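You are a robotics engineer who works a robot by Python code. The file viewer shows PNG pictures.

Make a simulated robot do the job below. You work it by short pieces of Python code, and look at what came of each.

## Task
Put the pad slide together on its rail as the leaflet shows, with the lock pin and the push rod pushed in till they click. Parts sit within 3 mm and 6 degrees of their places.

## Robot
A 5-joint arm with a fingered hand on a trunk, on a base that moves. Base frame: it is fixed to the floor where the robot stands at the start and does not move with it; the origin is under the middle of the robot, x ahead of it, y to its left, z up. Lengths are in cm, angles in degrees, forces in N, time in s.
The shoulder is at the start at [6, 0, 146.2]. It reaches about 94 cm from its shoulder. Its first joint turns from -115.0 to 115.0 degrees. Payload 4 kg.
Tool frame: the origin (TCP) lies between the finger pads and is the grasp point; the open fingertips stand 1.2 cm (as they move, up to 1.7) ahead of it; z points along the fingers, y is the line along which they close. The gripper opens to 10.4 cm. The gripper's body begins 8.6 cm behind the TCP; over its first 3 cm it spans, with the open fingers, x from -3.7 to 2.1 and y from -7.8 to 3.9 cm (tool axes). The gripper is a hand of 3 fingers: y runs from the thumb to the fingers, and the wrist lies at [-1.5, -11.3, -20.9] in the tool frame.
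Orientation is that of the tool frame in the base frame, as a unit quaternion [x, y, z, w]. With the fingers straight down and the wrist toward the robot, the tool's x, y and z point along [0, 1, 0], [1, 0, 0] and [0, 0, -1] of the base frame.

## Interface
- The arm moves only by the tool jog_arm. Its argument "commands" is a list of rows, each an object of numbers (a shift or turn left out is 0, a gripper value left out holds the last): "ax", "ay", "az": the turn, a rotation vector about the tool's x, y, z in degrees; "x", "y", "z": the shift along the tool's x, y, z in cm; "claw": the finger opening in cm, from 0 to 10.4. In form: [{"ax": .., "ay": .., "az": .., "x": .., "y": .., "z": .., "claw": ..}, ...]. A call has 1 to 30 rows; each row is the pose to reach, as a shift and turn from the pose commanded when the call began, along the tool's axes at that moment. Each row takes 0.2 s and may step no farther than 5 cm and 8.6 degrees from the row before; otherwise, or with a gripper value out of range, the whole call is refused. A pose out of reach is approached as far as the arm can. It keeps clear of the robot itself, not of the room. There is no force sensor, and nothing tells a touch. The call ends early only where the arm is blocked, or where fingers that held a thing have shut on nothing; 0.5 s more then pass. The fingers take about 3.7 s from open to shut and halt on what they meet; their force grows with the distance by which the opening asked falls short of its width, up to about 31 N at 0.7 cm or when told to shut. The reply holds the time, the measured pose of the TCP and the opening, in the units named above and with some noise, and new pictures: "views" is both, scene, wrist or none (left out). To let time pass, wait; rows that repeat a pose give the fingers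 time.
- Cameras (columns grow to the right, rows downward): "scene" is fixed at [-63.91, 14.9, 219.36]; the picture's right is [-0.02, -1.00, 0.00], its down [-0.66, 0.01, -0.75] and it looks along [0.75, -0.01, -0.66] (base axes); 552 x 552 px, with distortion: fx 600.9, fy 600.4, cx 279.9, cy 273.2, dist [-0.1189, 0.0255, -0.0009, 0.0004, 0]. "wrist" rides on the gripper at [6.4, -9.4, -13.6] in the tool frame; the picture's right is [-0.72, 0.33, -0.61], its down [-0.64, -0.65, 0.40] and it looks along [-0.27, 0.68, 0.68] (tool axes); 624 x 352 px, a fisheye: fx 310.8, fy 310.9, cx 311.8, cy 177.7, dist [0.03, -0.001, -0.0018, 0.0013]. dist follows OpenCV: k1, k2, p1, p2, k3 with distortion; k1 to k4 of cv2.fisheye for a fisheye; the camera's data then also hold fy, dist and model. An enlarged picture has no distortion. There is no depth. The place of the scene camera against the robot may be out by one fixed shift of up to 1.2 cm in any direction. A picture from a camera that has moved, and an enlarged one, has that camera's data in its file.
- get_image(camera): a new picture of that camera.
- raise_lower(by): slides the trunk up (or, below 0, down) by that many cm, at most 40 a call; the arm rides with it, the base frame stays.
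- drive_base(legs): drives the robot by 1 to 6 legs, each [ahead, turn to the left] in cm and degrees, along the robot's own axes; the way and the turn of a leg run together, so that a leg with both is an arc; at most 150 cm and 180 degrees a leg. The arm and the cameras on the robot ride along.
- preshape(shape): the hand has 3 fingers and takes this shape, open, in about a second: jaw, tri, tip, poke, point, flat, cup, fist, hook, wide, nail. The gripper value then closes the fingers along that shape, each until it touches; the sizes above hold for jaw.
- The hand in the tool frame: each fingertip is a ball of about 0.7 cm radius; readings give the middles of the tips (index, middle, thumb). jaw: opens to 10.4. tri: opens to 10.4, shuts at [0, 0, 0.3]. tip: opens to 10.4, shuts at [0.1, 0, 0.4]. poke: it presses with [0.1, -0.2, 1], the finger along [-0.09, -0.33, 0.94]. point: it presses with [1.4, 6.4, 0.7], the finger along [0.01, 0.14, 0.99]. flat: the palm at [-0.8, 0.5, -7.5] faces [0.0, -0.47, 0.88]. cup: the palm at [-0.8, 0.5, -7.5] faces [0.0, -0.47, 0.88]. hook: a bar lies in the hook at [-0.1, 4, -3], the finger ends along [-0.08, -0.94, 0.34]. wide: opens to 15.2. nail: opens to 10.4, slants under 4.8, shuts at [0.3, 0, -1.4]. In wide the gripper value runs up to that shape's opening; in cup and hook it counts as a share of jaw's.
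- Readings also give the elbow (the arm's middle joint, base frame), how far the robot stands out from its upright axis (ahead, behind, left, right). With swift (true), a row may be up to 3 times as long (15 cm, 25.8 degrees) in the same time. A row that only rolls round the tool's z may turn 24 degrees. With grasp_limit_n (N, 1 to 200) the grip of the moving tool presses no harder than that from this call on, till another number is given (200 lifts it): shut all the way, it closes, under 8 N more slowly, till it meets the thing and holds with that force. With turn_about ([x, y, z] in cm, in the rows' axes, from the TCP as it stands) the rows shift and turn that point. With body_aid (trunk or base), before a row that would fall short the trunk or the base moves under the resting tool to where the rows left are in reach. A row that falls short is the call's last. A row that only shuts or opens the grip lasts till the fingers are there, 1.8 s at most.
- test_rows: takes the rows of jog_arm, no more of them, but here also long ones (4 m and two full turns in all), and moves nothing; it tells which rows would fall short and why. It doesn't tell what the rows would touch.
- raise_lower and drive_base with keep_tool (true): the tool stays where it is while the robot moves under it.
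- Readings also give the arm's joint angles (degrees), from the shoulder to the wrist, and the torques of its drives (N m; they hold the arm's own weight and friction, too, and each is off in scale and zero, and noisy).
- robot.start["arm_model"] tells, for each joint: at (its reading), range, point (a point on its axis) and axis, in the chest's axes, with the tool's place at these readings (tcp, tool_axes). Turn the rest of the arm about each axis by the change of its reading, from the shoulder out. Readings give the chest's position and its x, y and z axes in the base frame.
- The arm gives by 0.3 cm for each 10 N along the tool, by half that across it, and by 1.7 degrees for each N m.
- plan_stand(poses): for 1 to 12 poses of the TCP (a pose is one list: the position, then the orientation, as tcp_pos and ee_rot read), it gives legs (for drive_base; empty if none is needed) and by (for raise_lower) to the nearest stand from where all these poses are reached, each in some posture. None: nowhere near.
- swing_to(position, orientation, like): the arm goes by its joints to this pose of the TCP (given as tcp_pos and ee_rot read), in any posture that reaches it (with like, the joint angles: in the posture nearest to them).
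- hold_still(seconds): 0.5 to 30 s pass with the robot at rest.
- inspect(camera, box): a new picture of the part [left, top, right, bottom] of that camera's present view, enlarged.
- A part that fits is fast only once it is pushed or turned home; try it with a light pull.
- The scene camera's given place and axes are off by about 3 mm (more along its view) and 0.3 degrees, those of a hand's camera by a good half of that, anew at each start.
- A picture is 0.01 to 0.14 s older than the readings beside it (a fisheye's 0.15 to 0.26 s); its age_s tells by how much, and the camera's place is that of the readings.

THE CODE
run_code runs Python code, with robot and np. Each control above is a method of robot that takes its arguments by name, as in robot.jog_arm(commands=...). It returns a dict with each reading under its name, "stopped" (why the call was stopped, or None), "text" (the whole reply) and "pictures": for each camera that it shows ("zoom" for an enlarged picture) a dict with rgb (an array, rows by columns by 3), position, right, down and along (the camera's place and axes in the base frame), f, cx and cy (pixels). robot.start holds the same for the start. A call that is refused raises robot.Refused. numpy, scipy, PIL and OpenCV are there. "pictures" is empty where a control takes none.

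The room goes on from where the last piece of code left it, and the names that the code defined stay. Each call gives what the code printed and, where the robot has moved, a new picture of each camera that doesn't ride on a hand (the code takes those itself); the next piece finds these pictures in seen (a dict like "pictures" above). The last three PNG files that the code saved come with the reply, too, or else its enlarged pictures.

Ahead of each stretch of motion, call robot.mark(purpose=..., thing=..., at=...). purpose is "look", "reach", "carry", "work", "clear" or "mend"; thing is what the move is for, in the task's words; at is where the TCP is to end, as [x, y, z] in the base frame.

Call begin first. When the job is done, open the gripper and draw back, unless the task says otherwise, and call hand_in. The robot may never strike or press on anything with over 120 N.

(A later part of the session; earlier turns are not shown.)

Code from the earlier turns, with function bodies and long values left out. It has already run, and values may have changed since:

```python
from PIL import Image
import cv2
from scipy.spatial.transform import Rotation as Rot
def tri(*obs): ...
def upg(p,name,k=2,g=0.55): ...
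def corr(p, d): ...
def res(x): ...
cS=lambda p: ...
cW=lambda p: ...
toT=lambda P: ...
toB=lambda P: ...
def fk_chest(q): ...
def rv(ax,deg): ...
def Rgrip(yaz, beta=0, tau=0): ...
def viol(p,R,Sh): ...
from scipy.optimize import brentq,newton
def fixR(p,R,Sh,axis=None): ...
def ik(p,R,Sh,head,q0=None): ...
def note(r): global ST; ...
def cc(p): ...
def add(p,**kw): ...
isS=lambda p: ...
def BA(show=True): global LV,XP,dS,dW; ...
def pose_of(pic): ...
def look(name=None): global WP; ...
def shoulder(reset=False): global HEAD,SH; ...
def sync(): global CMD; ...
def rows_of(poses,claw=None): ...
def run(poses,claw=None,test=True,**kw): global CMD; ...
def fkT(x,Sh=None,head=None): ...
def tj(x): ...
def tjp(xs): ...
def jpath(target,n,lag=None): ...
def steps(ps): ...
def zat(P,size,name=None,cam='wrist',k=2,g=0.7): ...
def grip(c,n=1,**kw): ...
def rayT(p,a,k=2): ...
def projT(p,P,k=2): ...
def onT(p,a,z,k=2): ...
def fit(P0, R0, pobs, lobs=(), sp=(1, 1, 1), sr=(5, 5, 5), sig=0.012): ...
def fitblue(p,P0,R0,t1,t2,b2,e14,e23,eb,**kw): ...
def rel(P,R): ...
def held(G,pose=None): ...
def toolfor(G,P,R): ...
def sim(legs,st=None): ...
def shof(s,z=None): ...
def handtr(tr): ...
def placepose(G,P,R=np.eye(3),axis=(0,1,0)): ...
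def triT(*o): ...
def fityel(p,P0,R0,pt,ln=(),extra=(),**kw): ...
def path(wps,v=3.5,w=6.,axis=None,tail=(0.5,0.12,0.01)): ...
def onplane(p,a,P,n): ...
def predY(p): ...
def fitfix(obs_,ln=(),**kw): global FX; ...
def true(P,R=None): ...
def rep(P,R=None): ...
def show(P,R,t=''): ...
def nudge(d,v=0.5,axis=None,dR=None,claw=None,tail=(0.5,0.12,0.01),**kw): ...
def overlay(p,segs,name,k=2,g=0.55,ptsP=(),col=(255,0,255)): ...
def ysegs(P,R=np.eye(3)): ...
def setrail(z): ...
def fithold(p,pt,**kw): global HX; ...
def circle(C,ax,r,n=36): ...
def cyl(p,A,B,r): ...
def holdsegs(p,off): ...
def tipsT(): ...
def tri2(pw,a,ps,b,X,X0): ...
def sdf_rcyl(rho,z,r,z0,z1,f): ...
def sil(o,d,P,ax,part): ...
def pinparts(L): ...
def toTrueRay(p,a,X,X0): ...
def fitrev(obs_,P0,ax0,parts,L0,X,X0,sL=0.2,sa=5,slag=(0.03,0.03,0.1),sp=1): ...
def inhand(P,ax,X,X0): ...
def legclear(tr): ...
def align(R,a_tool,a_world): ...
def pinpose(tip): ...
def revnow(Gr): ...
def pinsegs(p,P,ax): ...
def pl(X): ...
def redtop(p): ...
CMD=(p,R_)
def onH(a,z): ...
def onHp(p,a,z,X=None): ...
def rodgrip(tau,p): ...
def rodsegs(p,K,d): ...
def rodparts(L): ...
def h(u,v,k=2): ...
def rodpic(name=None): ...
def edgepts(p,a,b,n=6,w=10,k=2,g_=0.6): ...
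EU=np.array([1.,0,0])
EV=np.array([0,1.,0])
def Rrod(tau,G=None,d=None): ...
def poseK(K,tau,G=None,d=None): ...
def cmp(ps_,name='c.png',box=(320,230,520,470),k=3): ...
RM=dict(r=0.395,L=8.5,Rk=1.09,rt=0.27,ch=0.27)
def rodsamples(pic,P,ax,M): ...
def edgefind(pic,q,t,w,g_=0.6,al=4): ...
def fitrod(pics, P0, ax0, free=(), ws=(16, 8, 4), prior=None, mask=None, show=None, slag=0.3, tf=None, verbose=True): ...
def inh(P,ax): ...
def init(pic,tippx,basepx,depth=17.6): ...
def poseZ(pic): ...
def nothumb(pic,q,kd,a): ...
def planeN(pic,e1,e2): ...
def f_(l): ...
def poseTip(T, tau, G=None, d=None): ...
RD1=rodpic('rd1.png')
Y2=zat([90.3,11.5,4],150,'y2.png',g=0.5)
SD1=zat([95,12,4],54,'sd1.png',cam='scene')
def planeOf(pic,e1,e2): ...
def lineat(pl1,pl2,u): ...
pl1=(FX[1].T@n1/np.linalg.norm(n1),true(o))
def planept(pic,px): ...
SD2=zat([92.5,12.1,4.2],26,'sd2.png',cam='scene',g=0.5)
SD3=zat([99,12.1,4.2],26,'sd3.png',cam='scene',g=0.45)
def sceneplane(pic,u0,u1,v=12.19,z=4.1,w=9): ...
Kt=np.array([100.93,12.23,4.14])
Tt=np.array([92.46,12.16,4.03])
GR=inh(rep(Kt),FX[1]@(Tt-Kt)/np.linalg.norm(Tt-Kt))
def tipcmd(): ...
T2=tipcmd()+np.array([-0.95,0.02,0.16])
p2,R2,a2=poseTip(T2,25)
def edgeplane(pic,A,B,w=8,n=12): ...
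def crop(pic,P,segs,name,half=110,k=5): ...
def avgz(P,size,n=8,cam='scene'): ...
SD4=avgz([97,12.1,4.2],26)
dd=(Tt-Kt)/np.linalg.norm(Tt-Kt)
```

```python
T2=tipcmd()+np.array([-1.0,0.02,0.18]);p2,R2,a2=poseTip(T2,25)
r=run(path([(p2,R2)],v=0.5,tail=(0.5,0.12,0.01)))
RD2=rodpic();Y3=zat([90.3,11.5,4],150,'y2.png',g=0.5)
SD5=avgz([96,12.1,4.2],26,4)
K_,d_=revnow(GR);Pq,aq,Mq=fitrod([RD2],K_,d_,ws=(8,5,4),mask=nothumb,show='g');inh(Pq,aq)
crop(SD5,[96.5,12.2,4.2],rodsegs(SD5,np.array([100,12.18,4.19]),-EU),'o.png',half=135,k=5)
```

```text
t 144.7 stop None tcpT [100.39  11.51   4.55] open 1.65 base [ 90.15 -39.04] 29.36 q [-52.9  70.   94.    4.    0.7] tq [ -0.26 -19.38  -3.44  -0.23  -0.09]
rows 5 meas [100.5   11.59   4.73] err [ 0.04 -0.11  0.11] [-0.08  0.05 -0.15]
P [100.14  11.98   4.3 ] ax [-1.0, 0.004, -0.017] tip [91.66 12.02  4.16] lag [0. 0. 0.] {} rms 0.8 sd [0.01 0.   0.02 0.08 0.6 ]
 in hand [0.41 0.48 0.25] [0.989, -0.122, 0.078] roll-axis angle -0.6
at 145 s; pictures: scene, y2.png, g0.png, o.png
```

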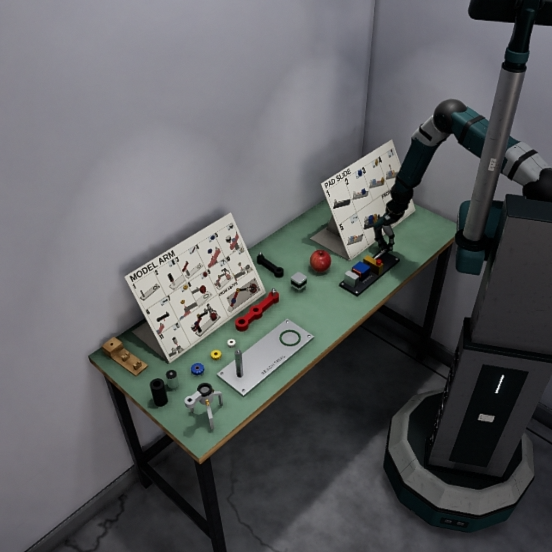

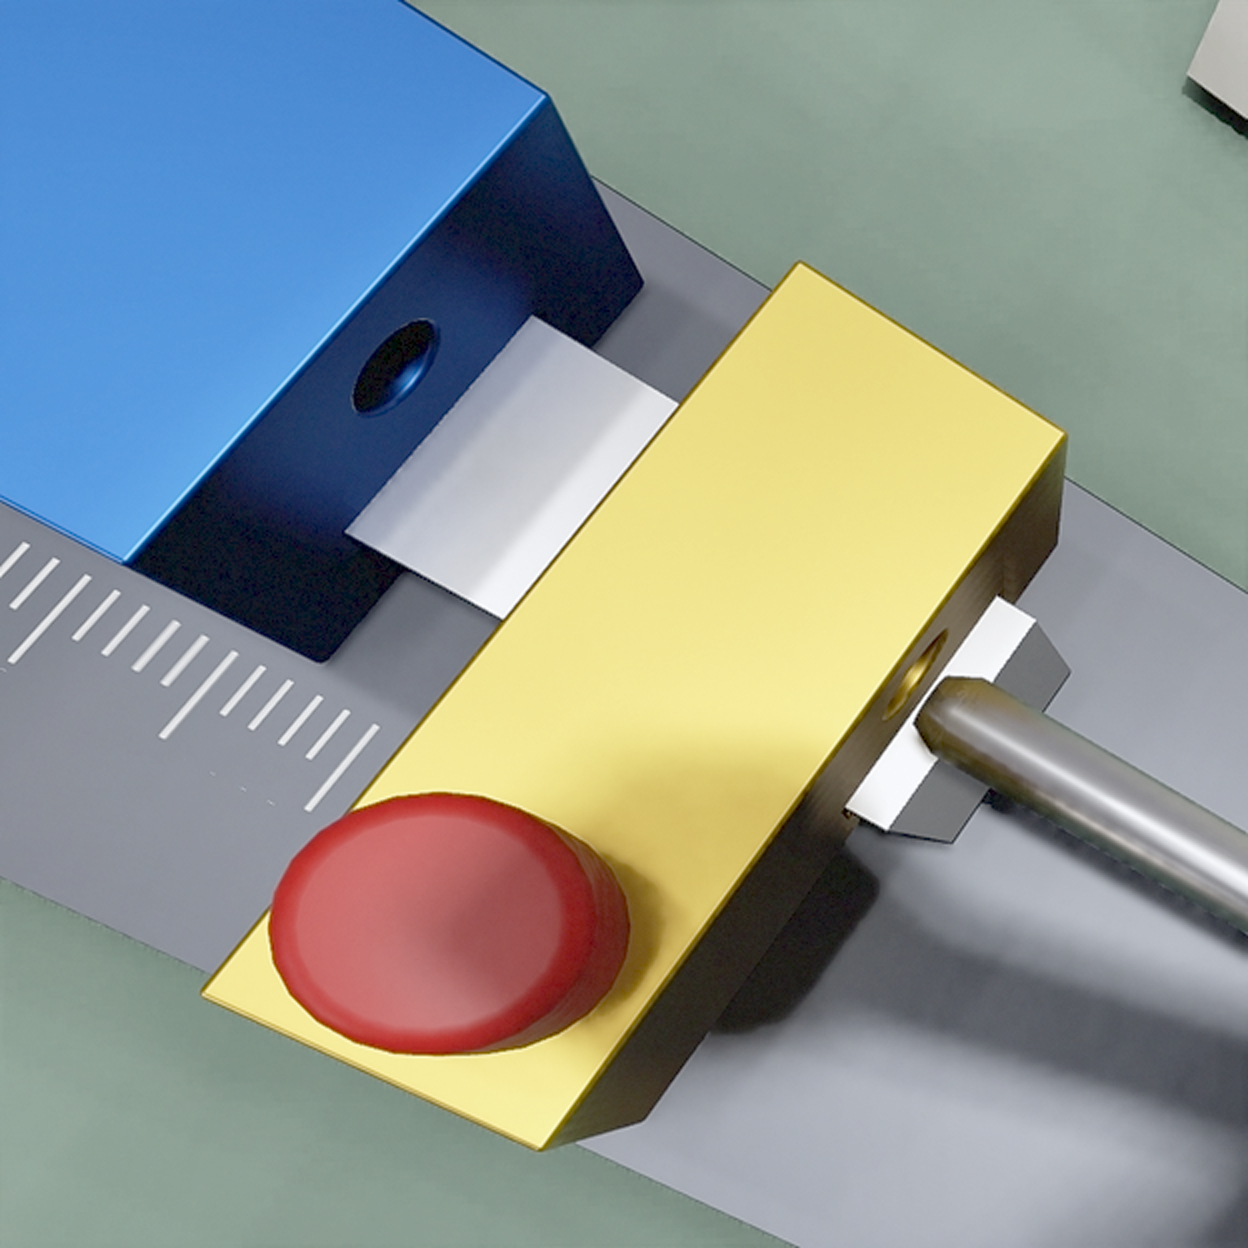

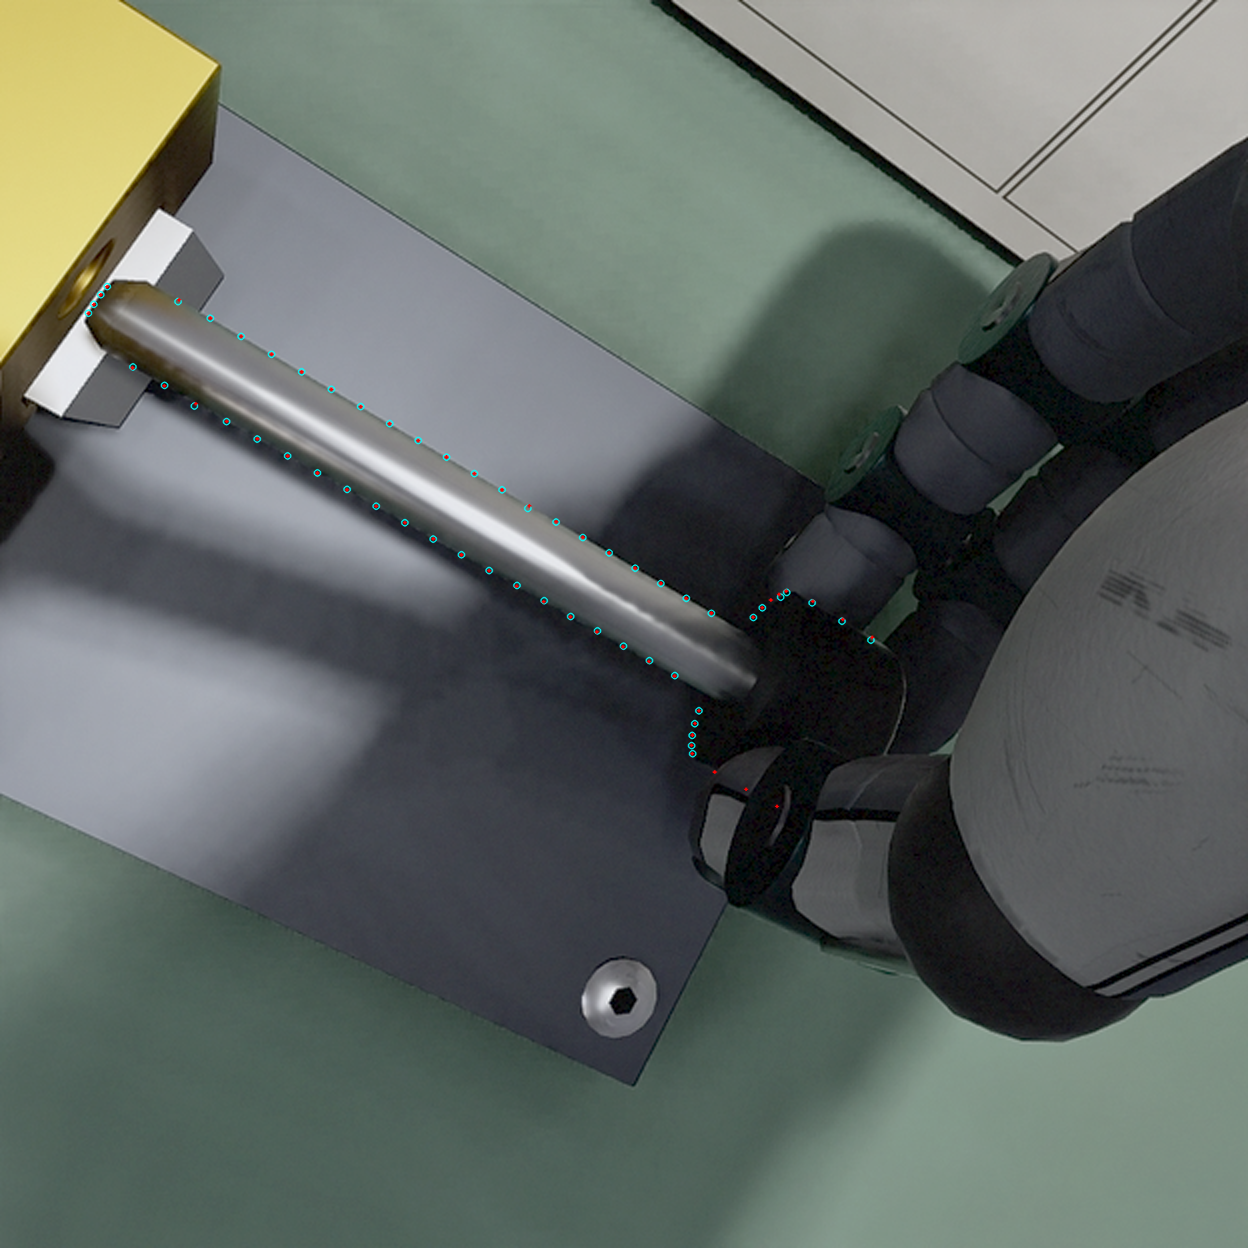

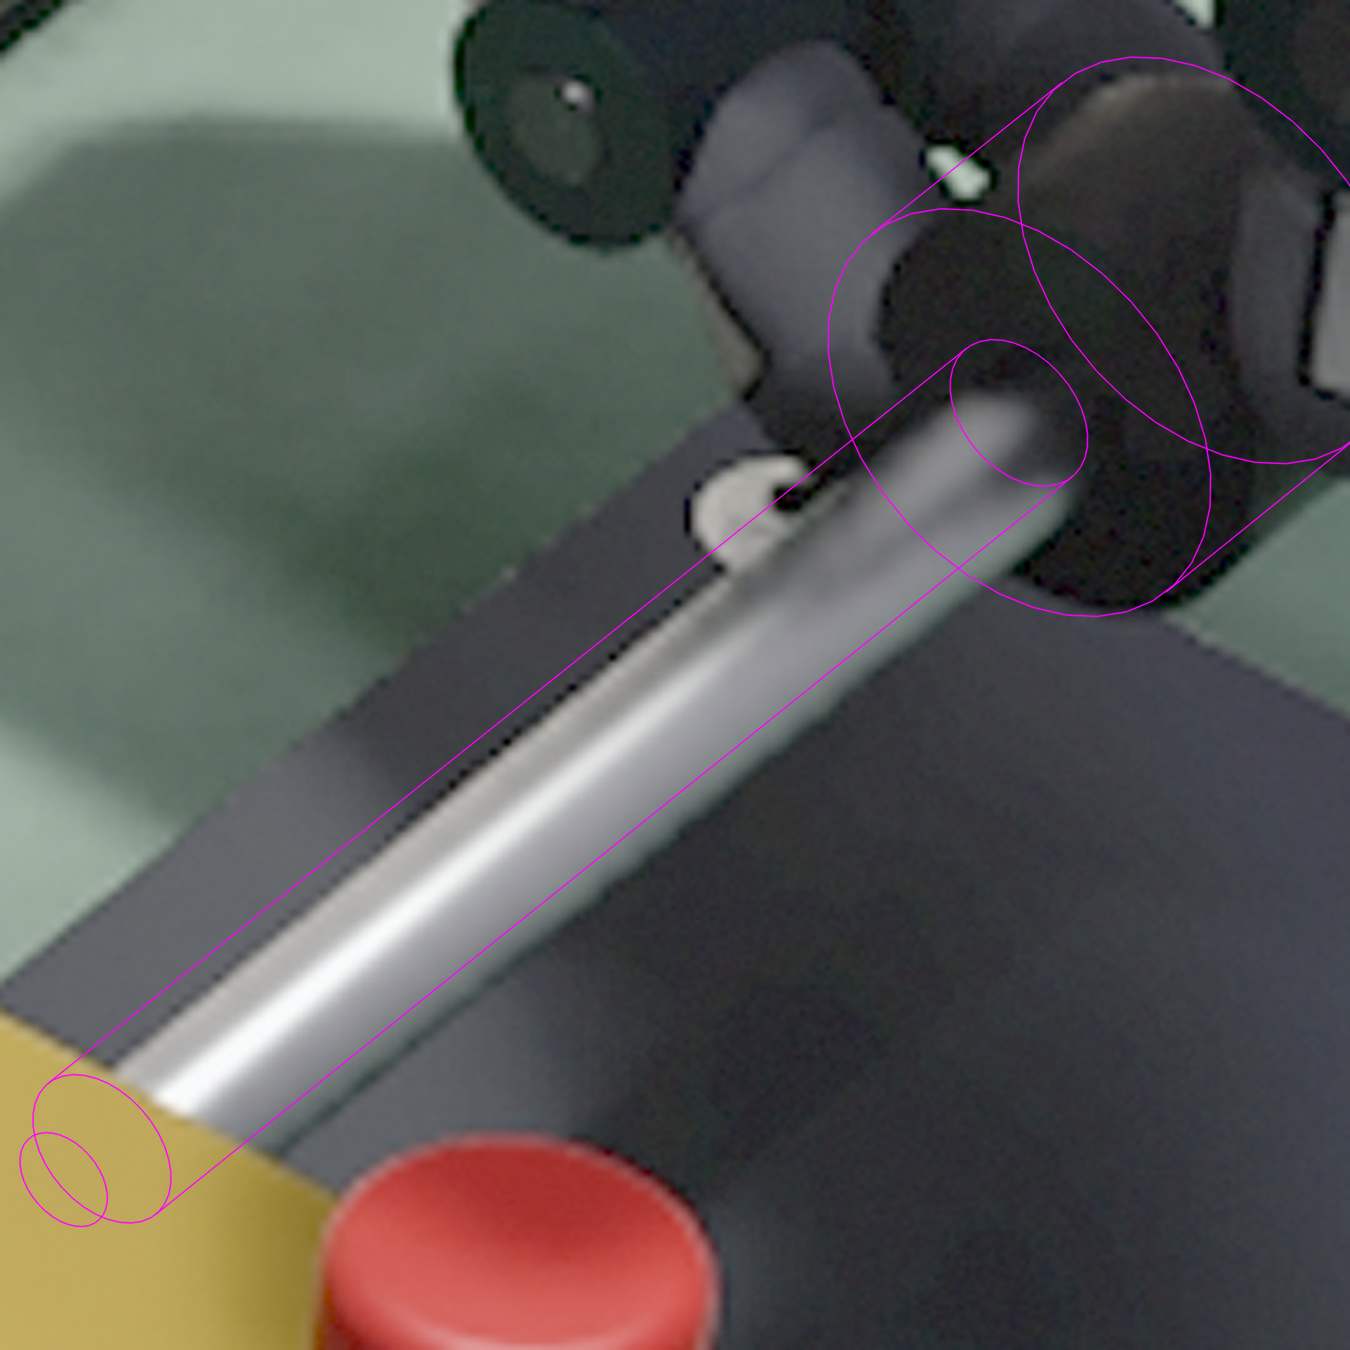

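```python
robot.mark(purpose='work',thing='push rod',at=toB([93.3,11.7,4.6]).round(1).tolist())
T3=tipcmd()+np.array([-0.12,0.07,0.04]);T4=T3+np.array([-1.1,0,0])
ps=path([poseTip(T3,25)[:2],poseTip(T4,25)[:2]],v=0.3,tail=(0.6,0.2,0.01))
r=run(ps)
RD3=rodpic('rd.png');Y4=zat([88.5,11.5,4],190,'y2.png',g=0.5)
SD6=avgz([95,12.1,4.2],26,4)
K_,d_=revnow(GR);Pq,aq,Mq=fitrod([RD3],K_,d_,ws=(8,5,4),mask=lambda pic,q,kd,a:nothumb(pic,q,kd,a)&(a[:,0]>91.8));inh(Pq,aq)
crop(SD6,[95.8,12.2,4.2],rodsegs(SD6,np.array([98.8,12.18,4.19]),-EU),'o.png',half=135,k=5)
```

```text
t 146.2 stop None tcpT [99.25 11.66  4.55] open 1.65 base [ 90.14 -39.04] 29.36 q [-54.1  70.   94.1   4.    1.9] tq [ -0.36 -19.62  -3.59  -0.27  -0.06]
rows 7 meas [99.33 11.65  4.66] err [ 0.09 -0.13  0.04] [-0.07 -0.04 -0.12]
P [99.04 12.06  3.96] ax [-1.0, 0.016, -0.008] tip [90.57 12.2   3.9 ] lag [0. 0. 0.] {} rms 0.75 sd [0.02 0.01 0.07 0.11 0.77]
 in hand [0.34 0.63 0.48] [0.991, -0.113, 0.068] roll-axis angle -0.8
at 146 s; pictures: scene, rd.png, y2.png, o.png
```

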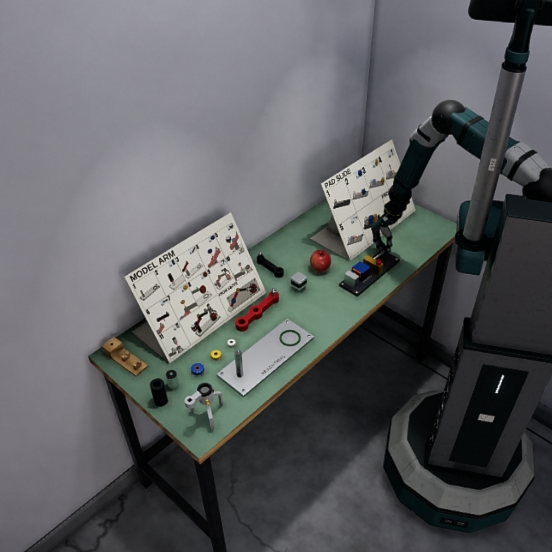

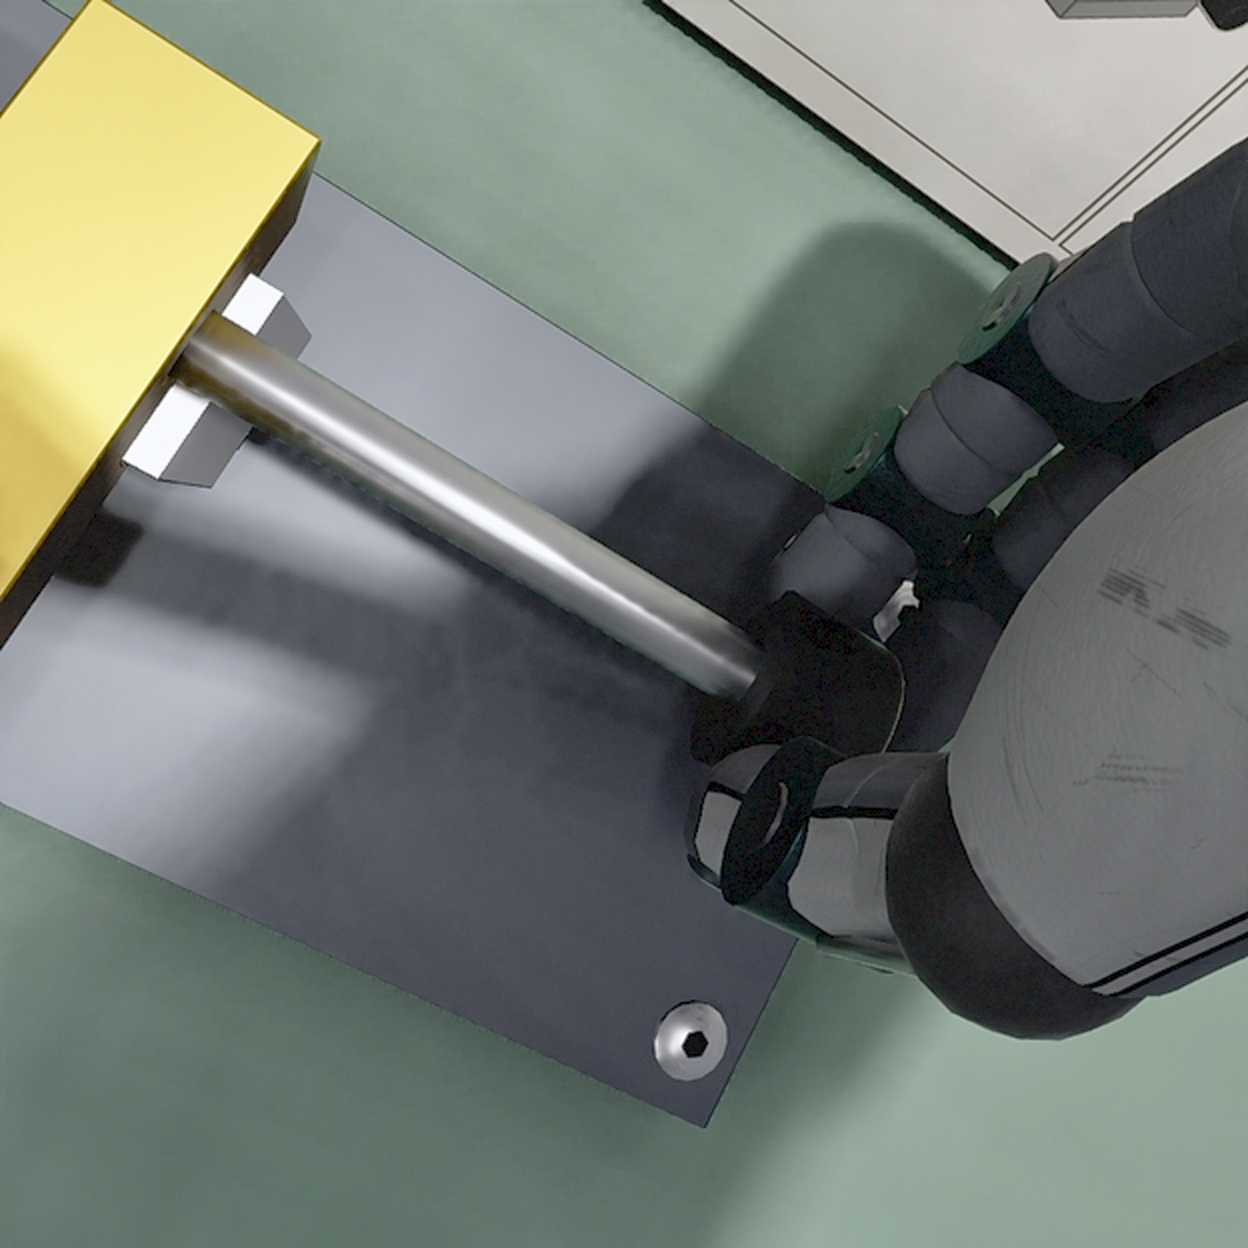

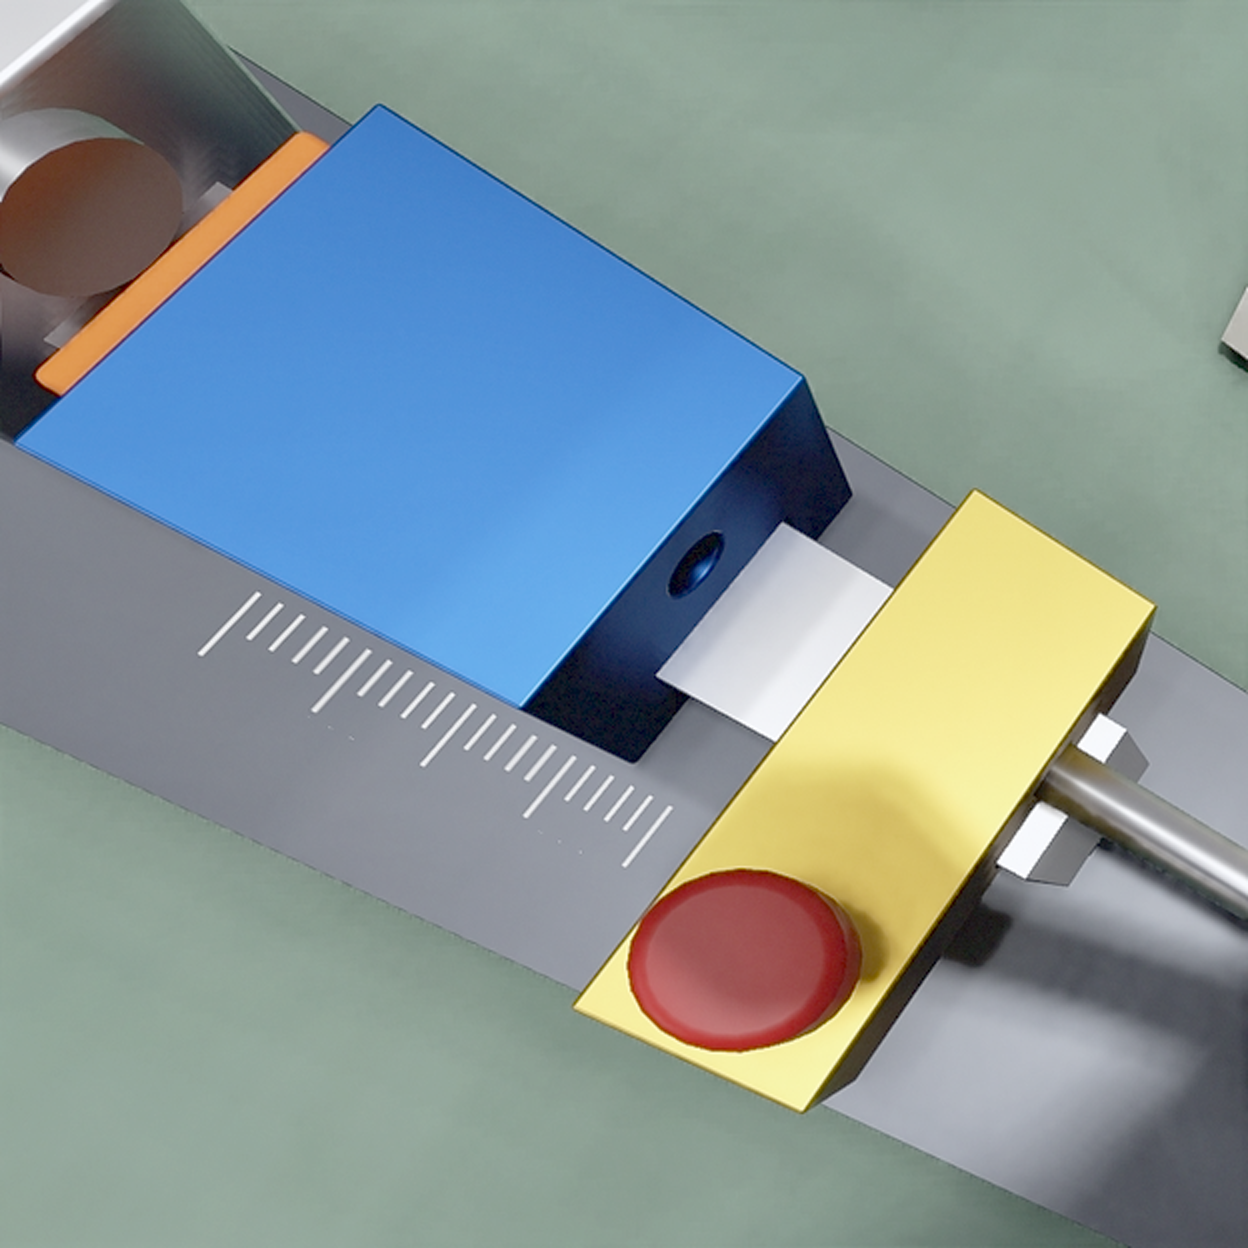

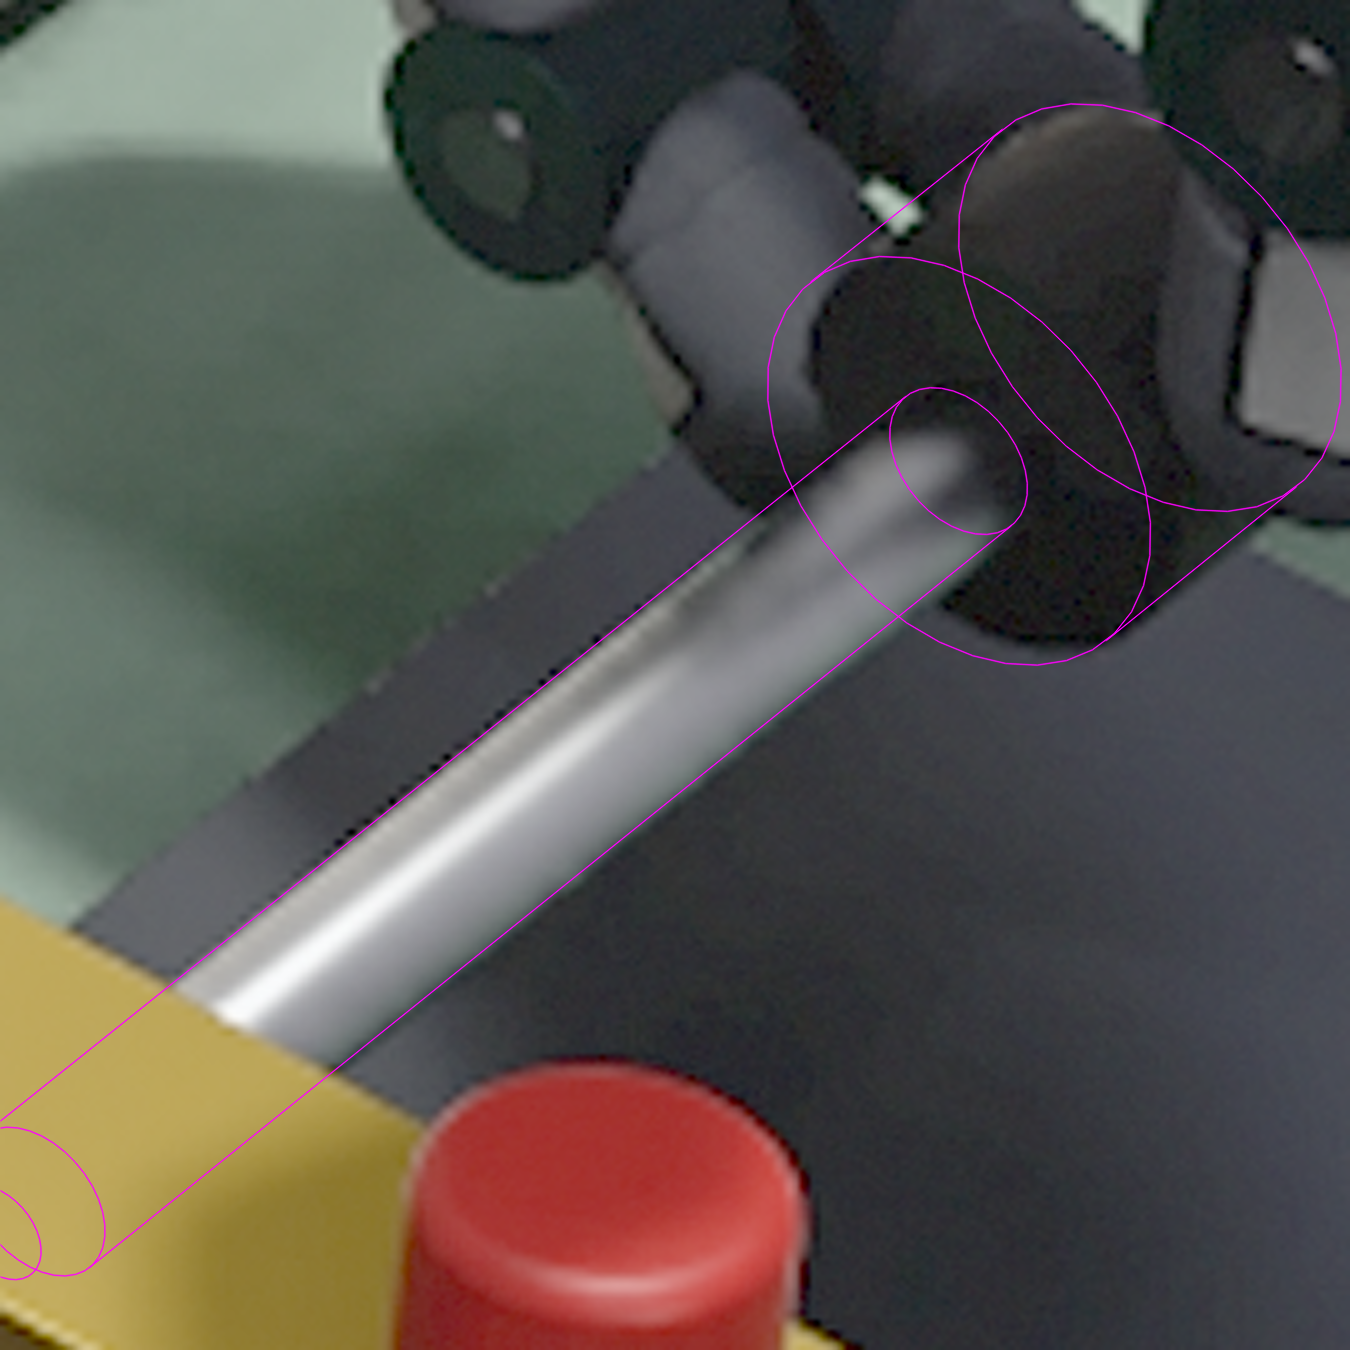

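```python
def knobcmd(): return CMD[0]+CMD[1]@GR[0]
def poseKn(K,tau=25):
    R0=Rrod(tau);tp=GR[0]
    a=newton(lambda a:viol(K-rv(EV,a)@R0@tp,rv(EV,a)@R0,SH),0.,x1=1.,tol=1e-6);R=rv(EV,a)@R0
    return K-R@tp,R,a
print(knobcmd())
K1=knobcmd()+np.array([-4.0,0.02,0]);print(poseKn(K1)[2])
r=run(path([poseKn(K1)[:2]],v=0.6,tail=(0.6,0.2,0.01)))
RD4=rodpic('rd.png');Y5=zat([87.5,11.5,4],220,'y2.png',g=0.5)
SD7=zat([90,12,4],50,'sd.png',cam='scene',g=0.55)
```

```text
[98.86 12.18  4.01]
0.9984564099616198
t 148.7 stop None tcpT [95.22 11.84  4.54] open 1.65 base [ 90.14 -39.04] 29.36 q [-58.7  69.9  94.4   3.9   6.3] tq [  0.3  -19.48  -3.57  -0.16  -0.04]
rows 10 meas [95.19 11.86  4.59] err [-0.06  0.07 -0.03] [-0.1   0.    0.21]
at 149 s; pictures: scene, rd.png, y2.png, sd.png
```

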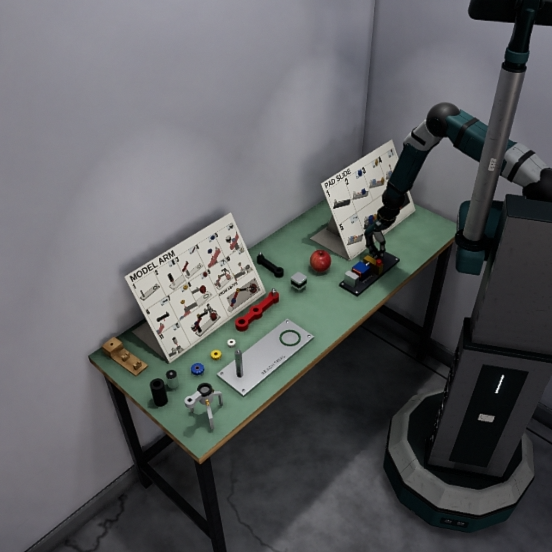

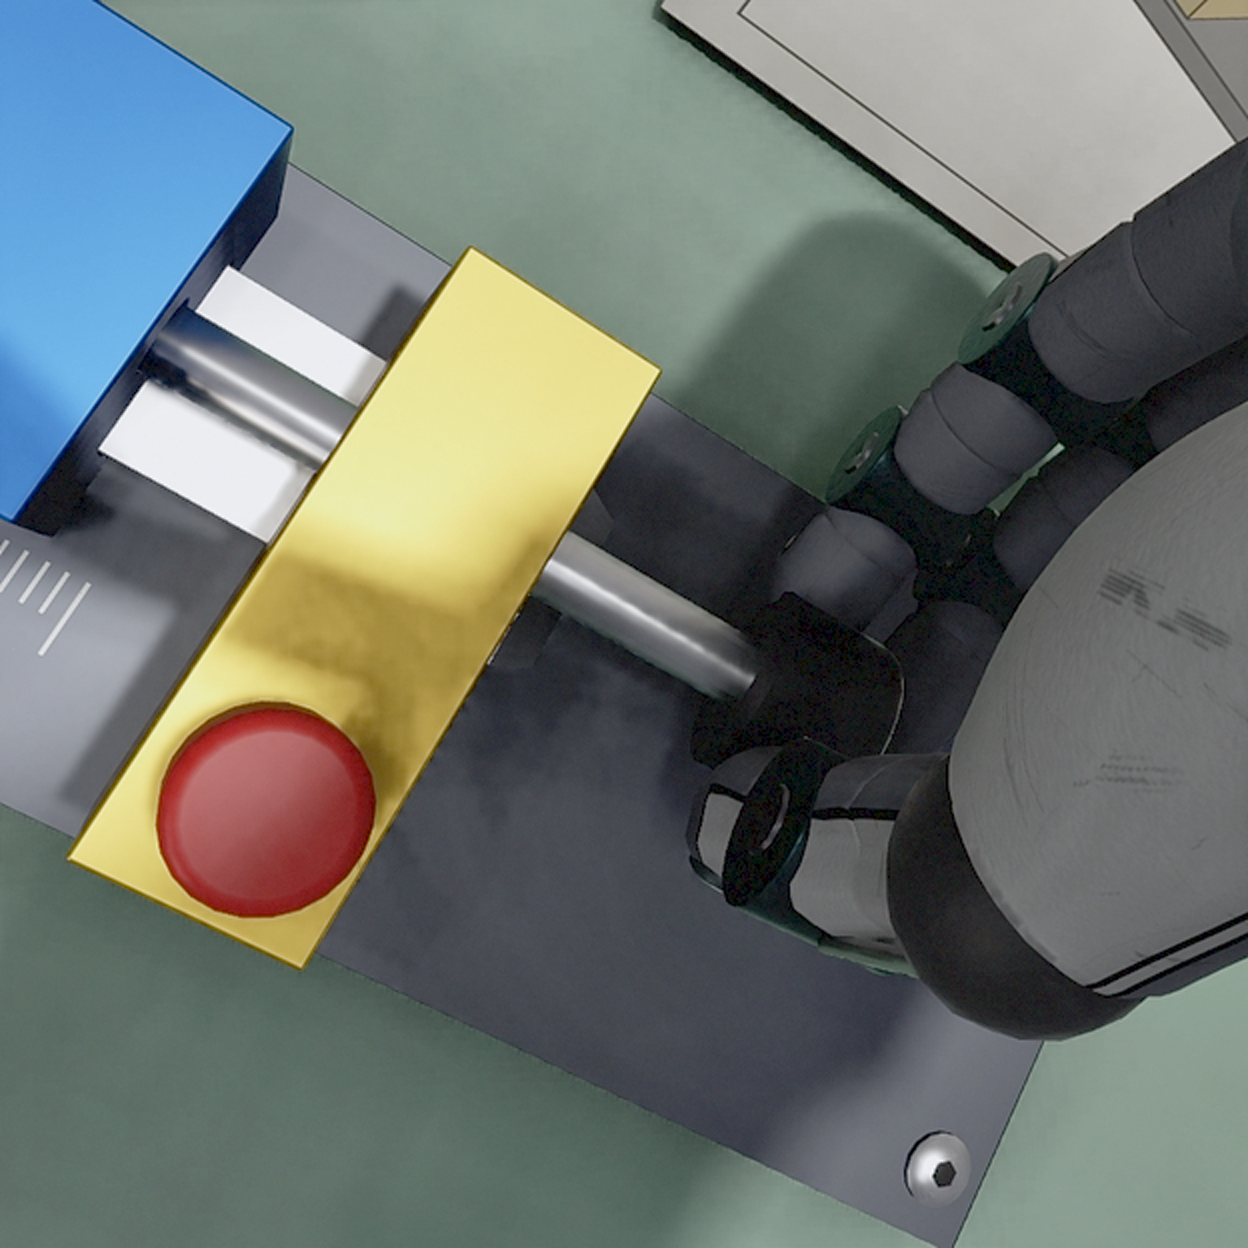

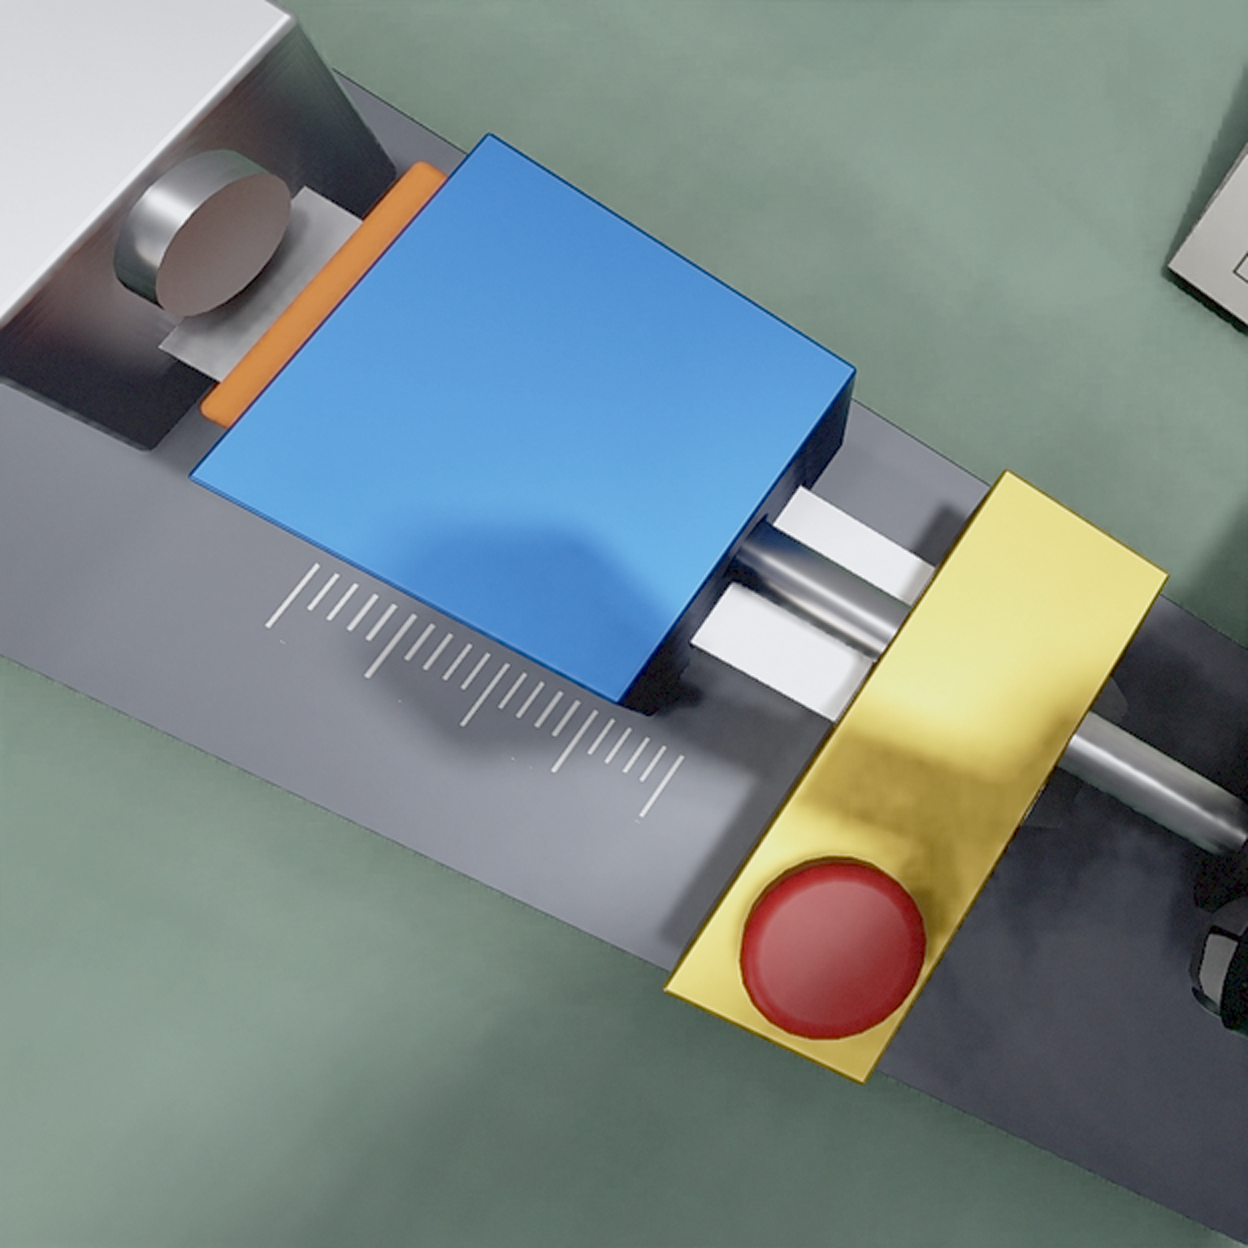

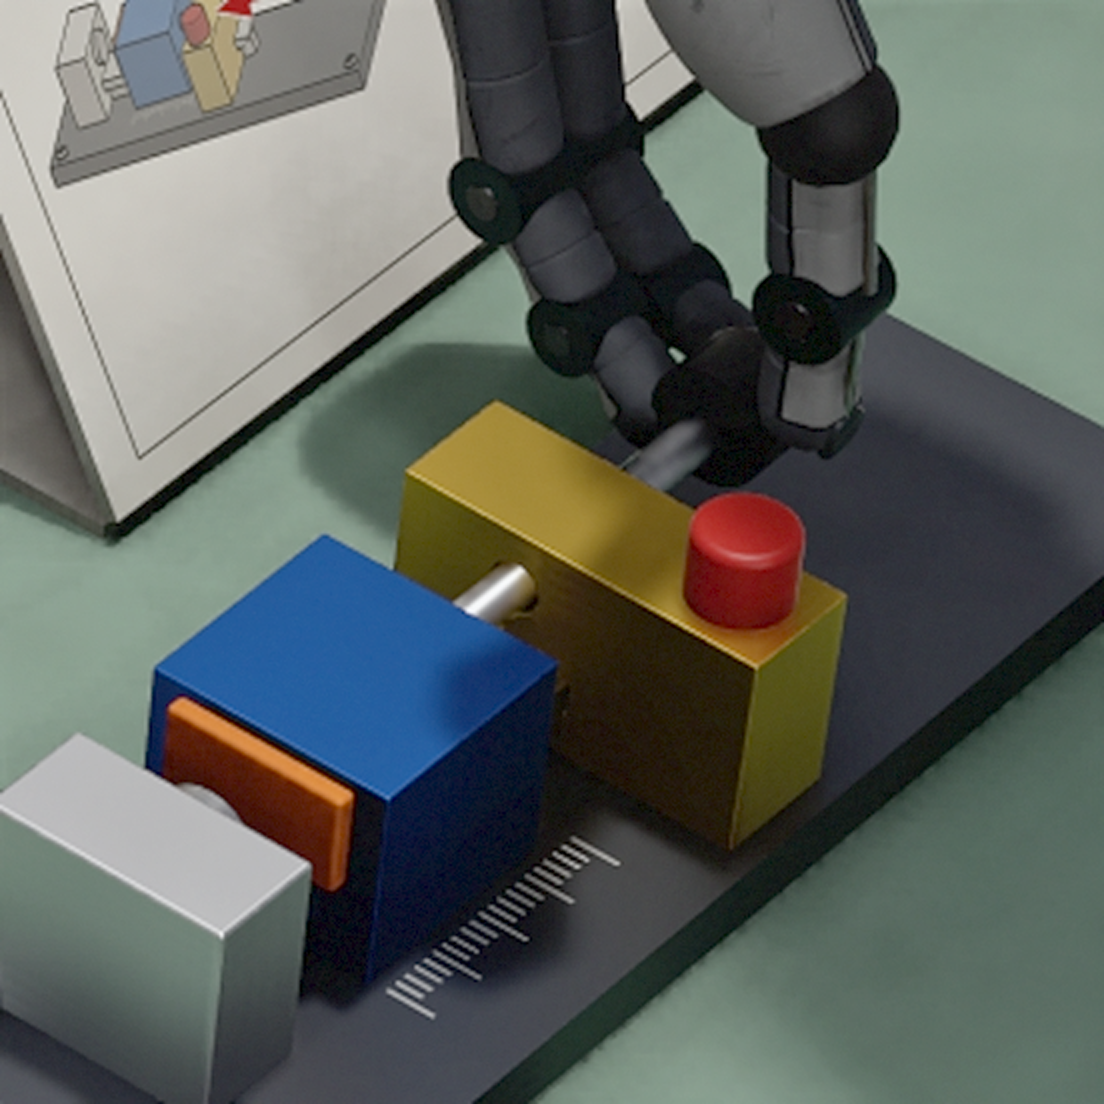

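```python
def gap(pic,ytl,ytlb,ytr,ytrb,blue,knobpx,extra=()):
    fitfix([(pic,'Ytl',ytl),(pic,'Ytlb',ytlb),(pic,'Ytr',ytr),(pic,'Ytrb',ytrb)]+[(pic,n,a) for n,a in extra],sr=(.15,.15,.3))
    b=[true(onT(pic,a,rep([87,12,5.26])[2])) for a in blue];print('blue back',b)
    us=[]
    for a in knobpx:
        def f(u):
            cs=np.array([rep([u,12.18+1.097*np.cos(t),4.19+1.097*np.sin(t)]) for t in np.linspace(0,2*np.pi,361)]);q=projT(pic,cs)
            return cv2.pointPolygonTest(q.astype(np.float32),(float(a[0]),float(a[1])),True)
        uu=np.arange(91.3,96,0.01);dd=np.array([f(u) for u in uu]);us.append(uu[dd>=min(0,dd.max())].max())
    print('knob front',np.round(us,2),'distance to blue',np.round(np.array(us)-np.mean([x[0] for x in b]),2))
def avgrod(n=5,name='rd.png'):
    ps_=[rodpic() for i in range(n)];q=dict(ps_[0]);q['rgb']=np.mean([a['rgb'] for a in ps_],0)
    Image.fromarray(cv2.resize((255*(q['rgb']/255.)**0.42).astype(np.uint8),None,fx=2,fy=2,interpolation=cv2.INTER_CUBIC)).save(name);return q
gap(RD4,(471,246),(662,371),(66,858),(303,970),[(294,128),(13,522)],[(694,725),(760,609)],extra=[('o20',(42,653)),('i20',(89,584))])
RD4b=avgrod()
```

```text
fit [92.04 12.24  0.93] rpy [ 0.02  0.05 -0.39] maxres 1.0 sd [0.01 0.01 0.03 0.12 0.11 0.09]
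 offset [ 0.04  0.08 -0.36]
blue back [array([86.89, 14.48,  5.26]), array([86.91,  9.91,  5.26])]
knob front [94.11 94.07] distance to blue [7.21 7.17]
at 149 s; pictures: rd.png
```

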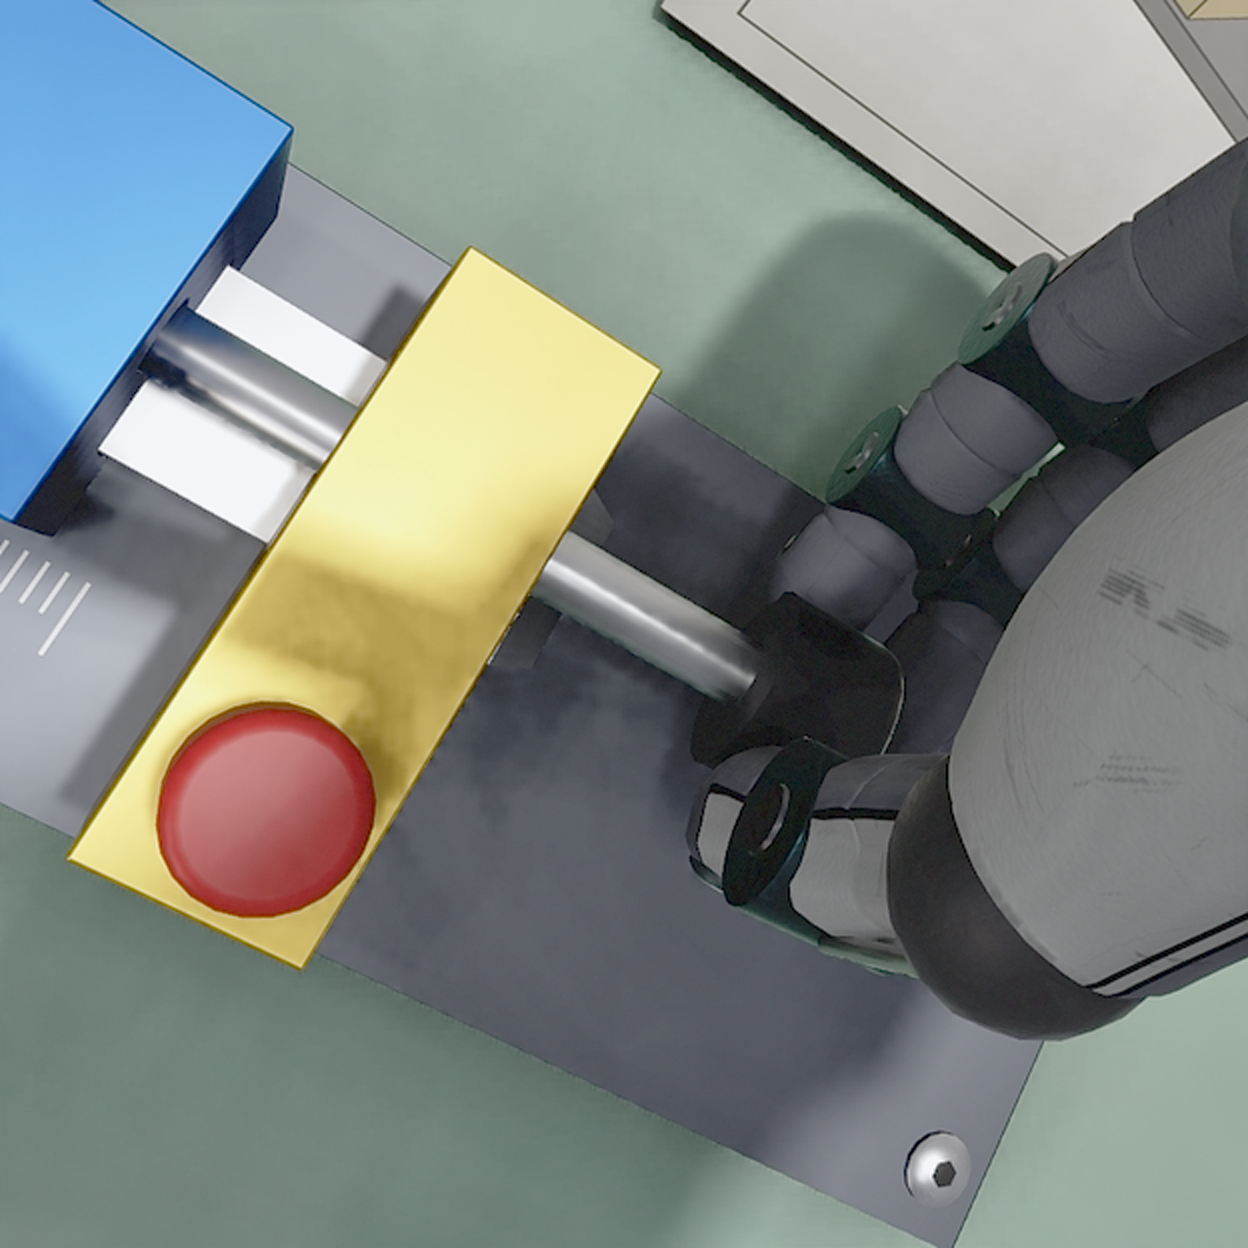

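```python
K2=knobcmd()+np.array([-2.15,0,0])
r=run(path([poseKn(K2)[:2]],v=0.45,tail=(0.6,0.2,0.01)));print(ST['fingertips'])
RD5=avgrod();Y6=zat([86.5,11.5,4],240,'y2.png',g=0.5)
SD8=zat([90,12,4],50,'sd.png',cam='scene',g=0.55)
```

```text
t 150.3 stop None tcpT [93.3  11.56  4.62] open 1.65 base [ 90.14 -39.05] 29.36 q [-61.   69.8  94.9   3.1   8.6] tq [ -1.16 -19.25  -3.75  -0.3   -0.01]
rows 8 meas [93.2  11.8   4.68] err [ 0.09 -0.    0.07] [ 0.17 -0.08  0.33]
[[0.53, 1.68, 0.31], [-1.14, 1.3, 0.31], [-0.17, -1.35, 0.17]]
at 150 s; pictures: scene, rd.png, y2.png, sd.png
```

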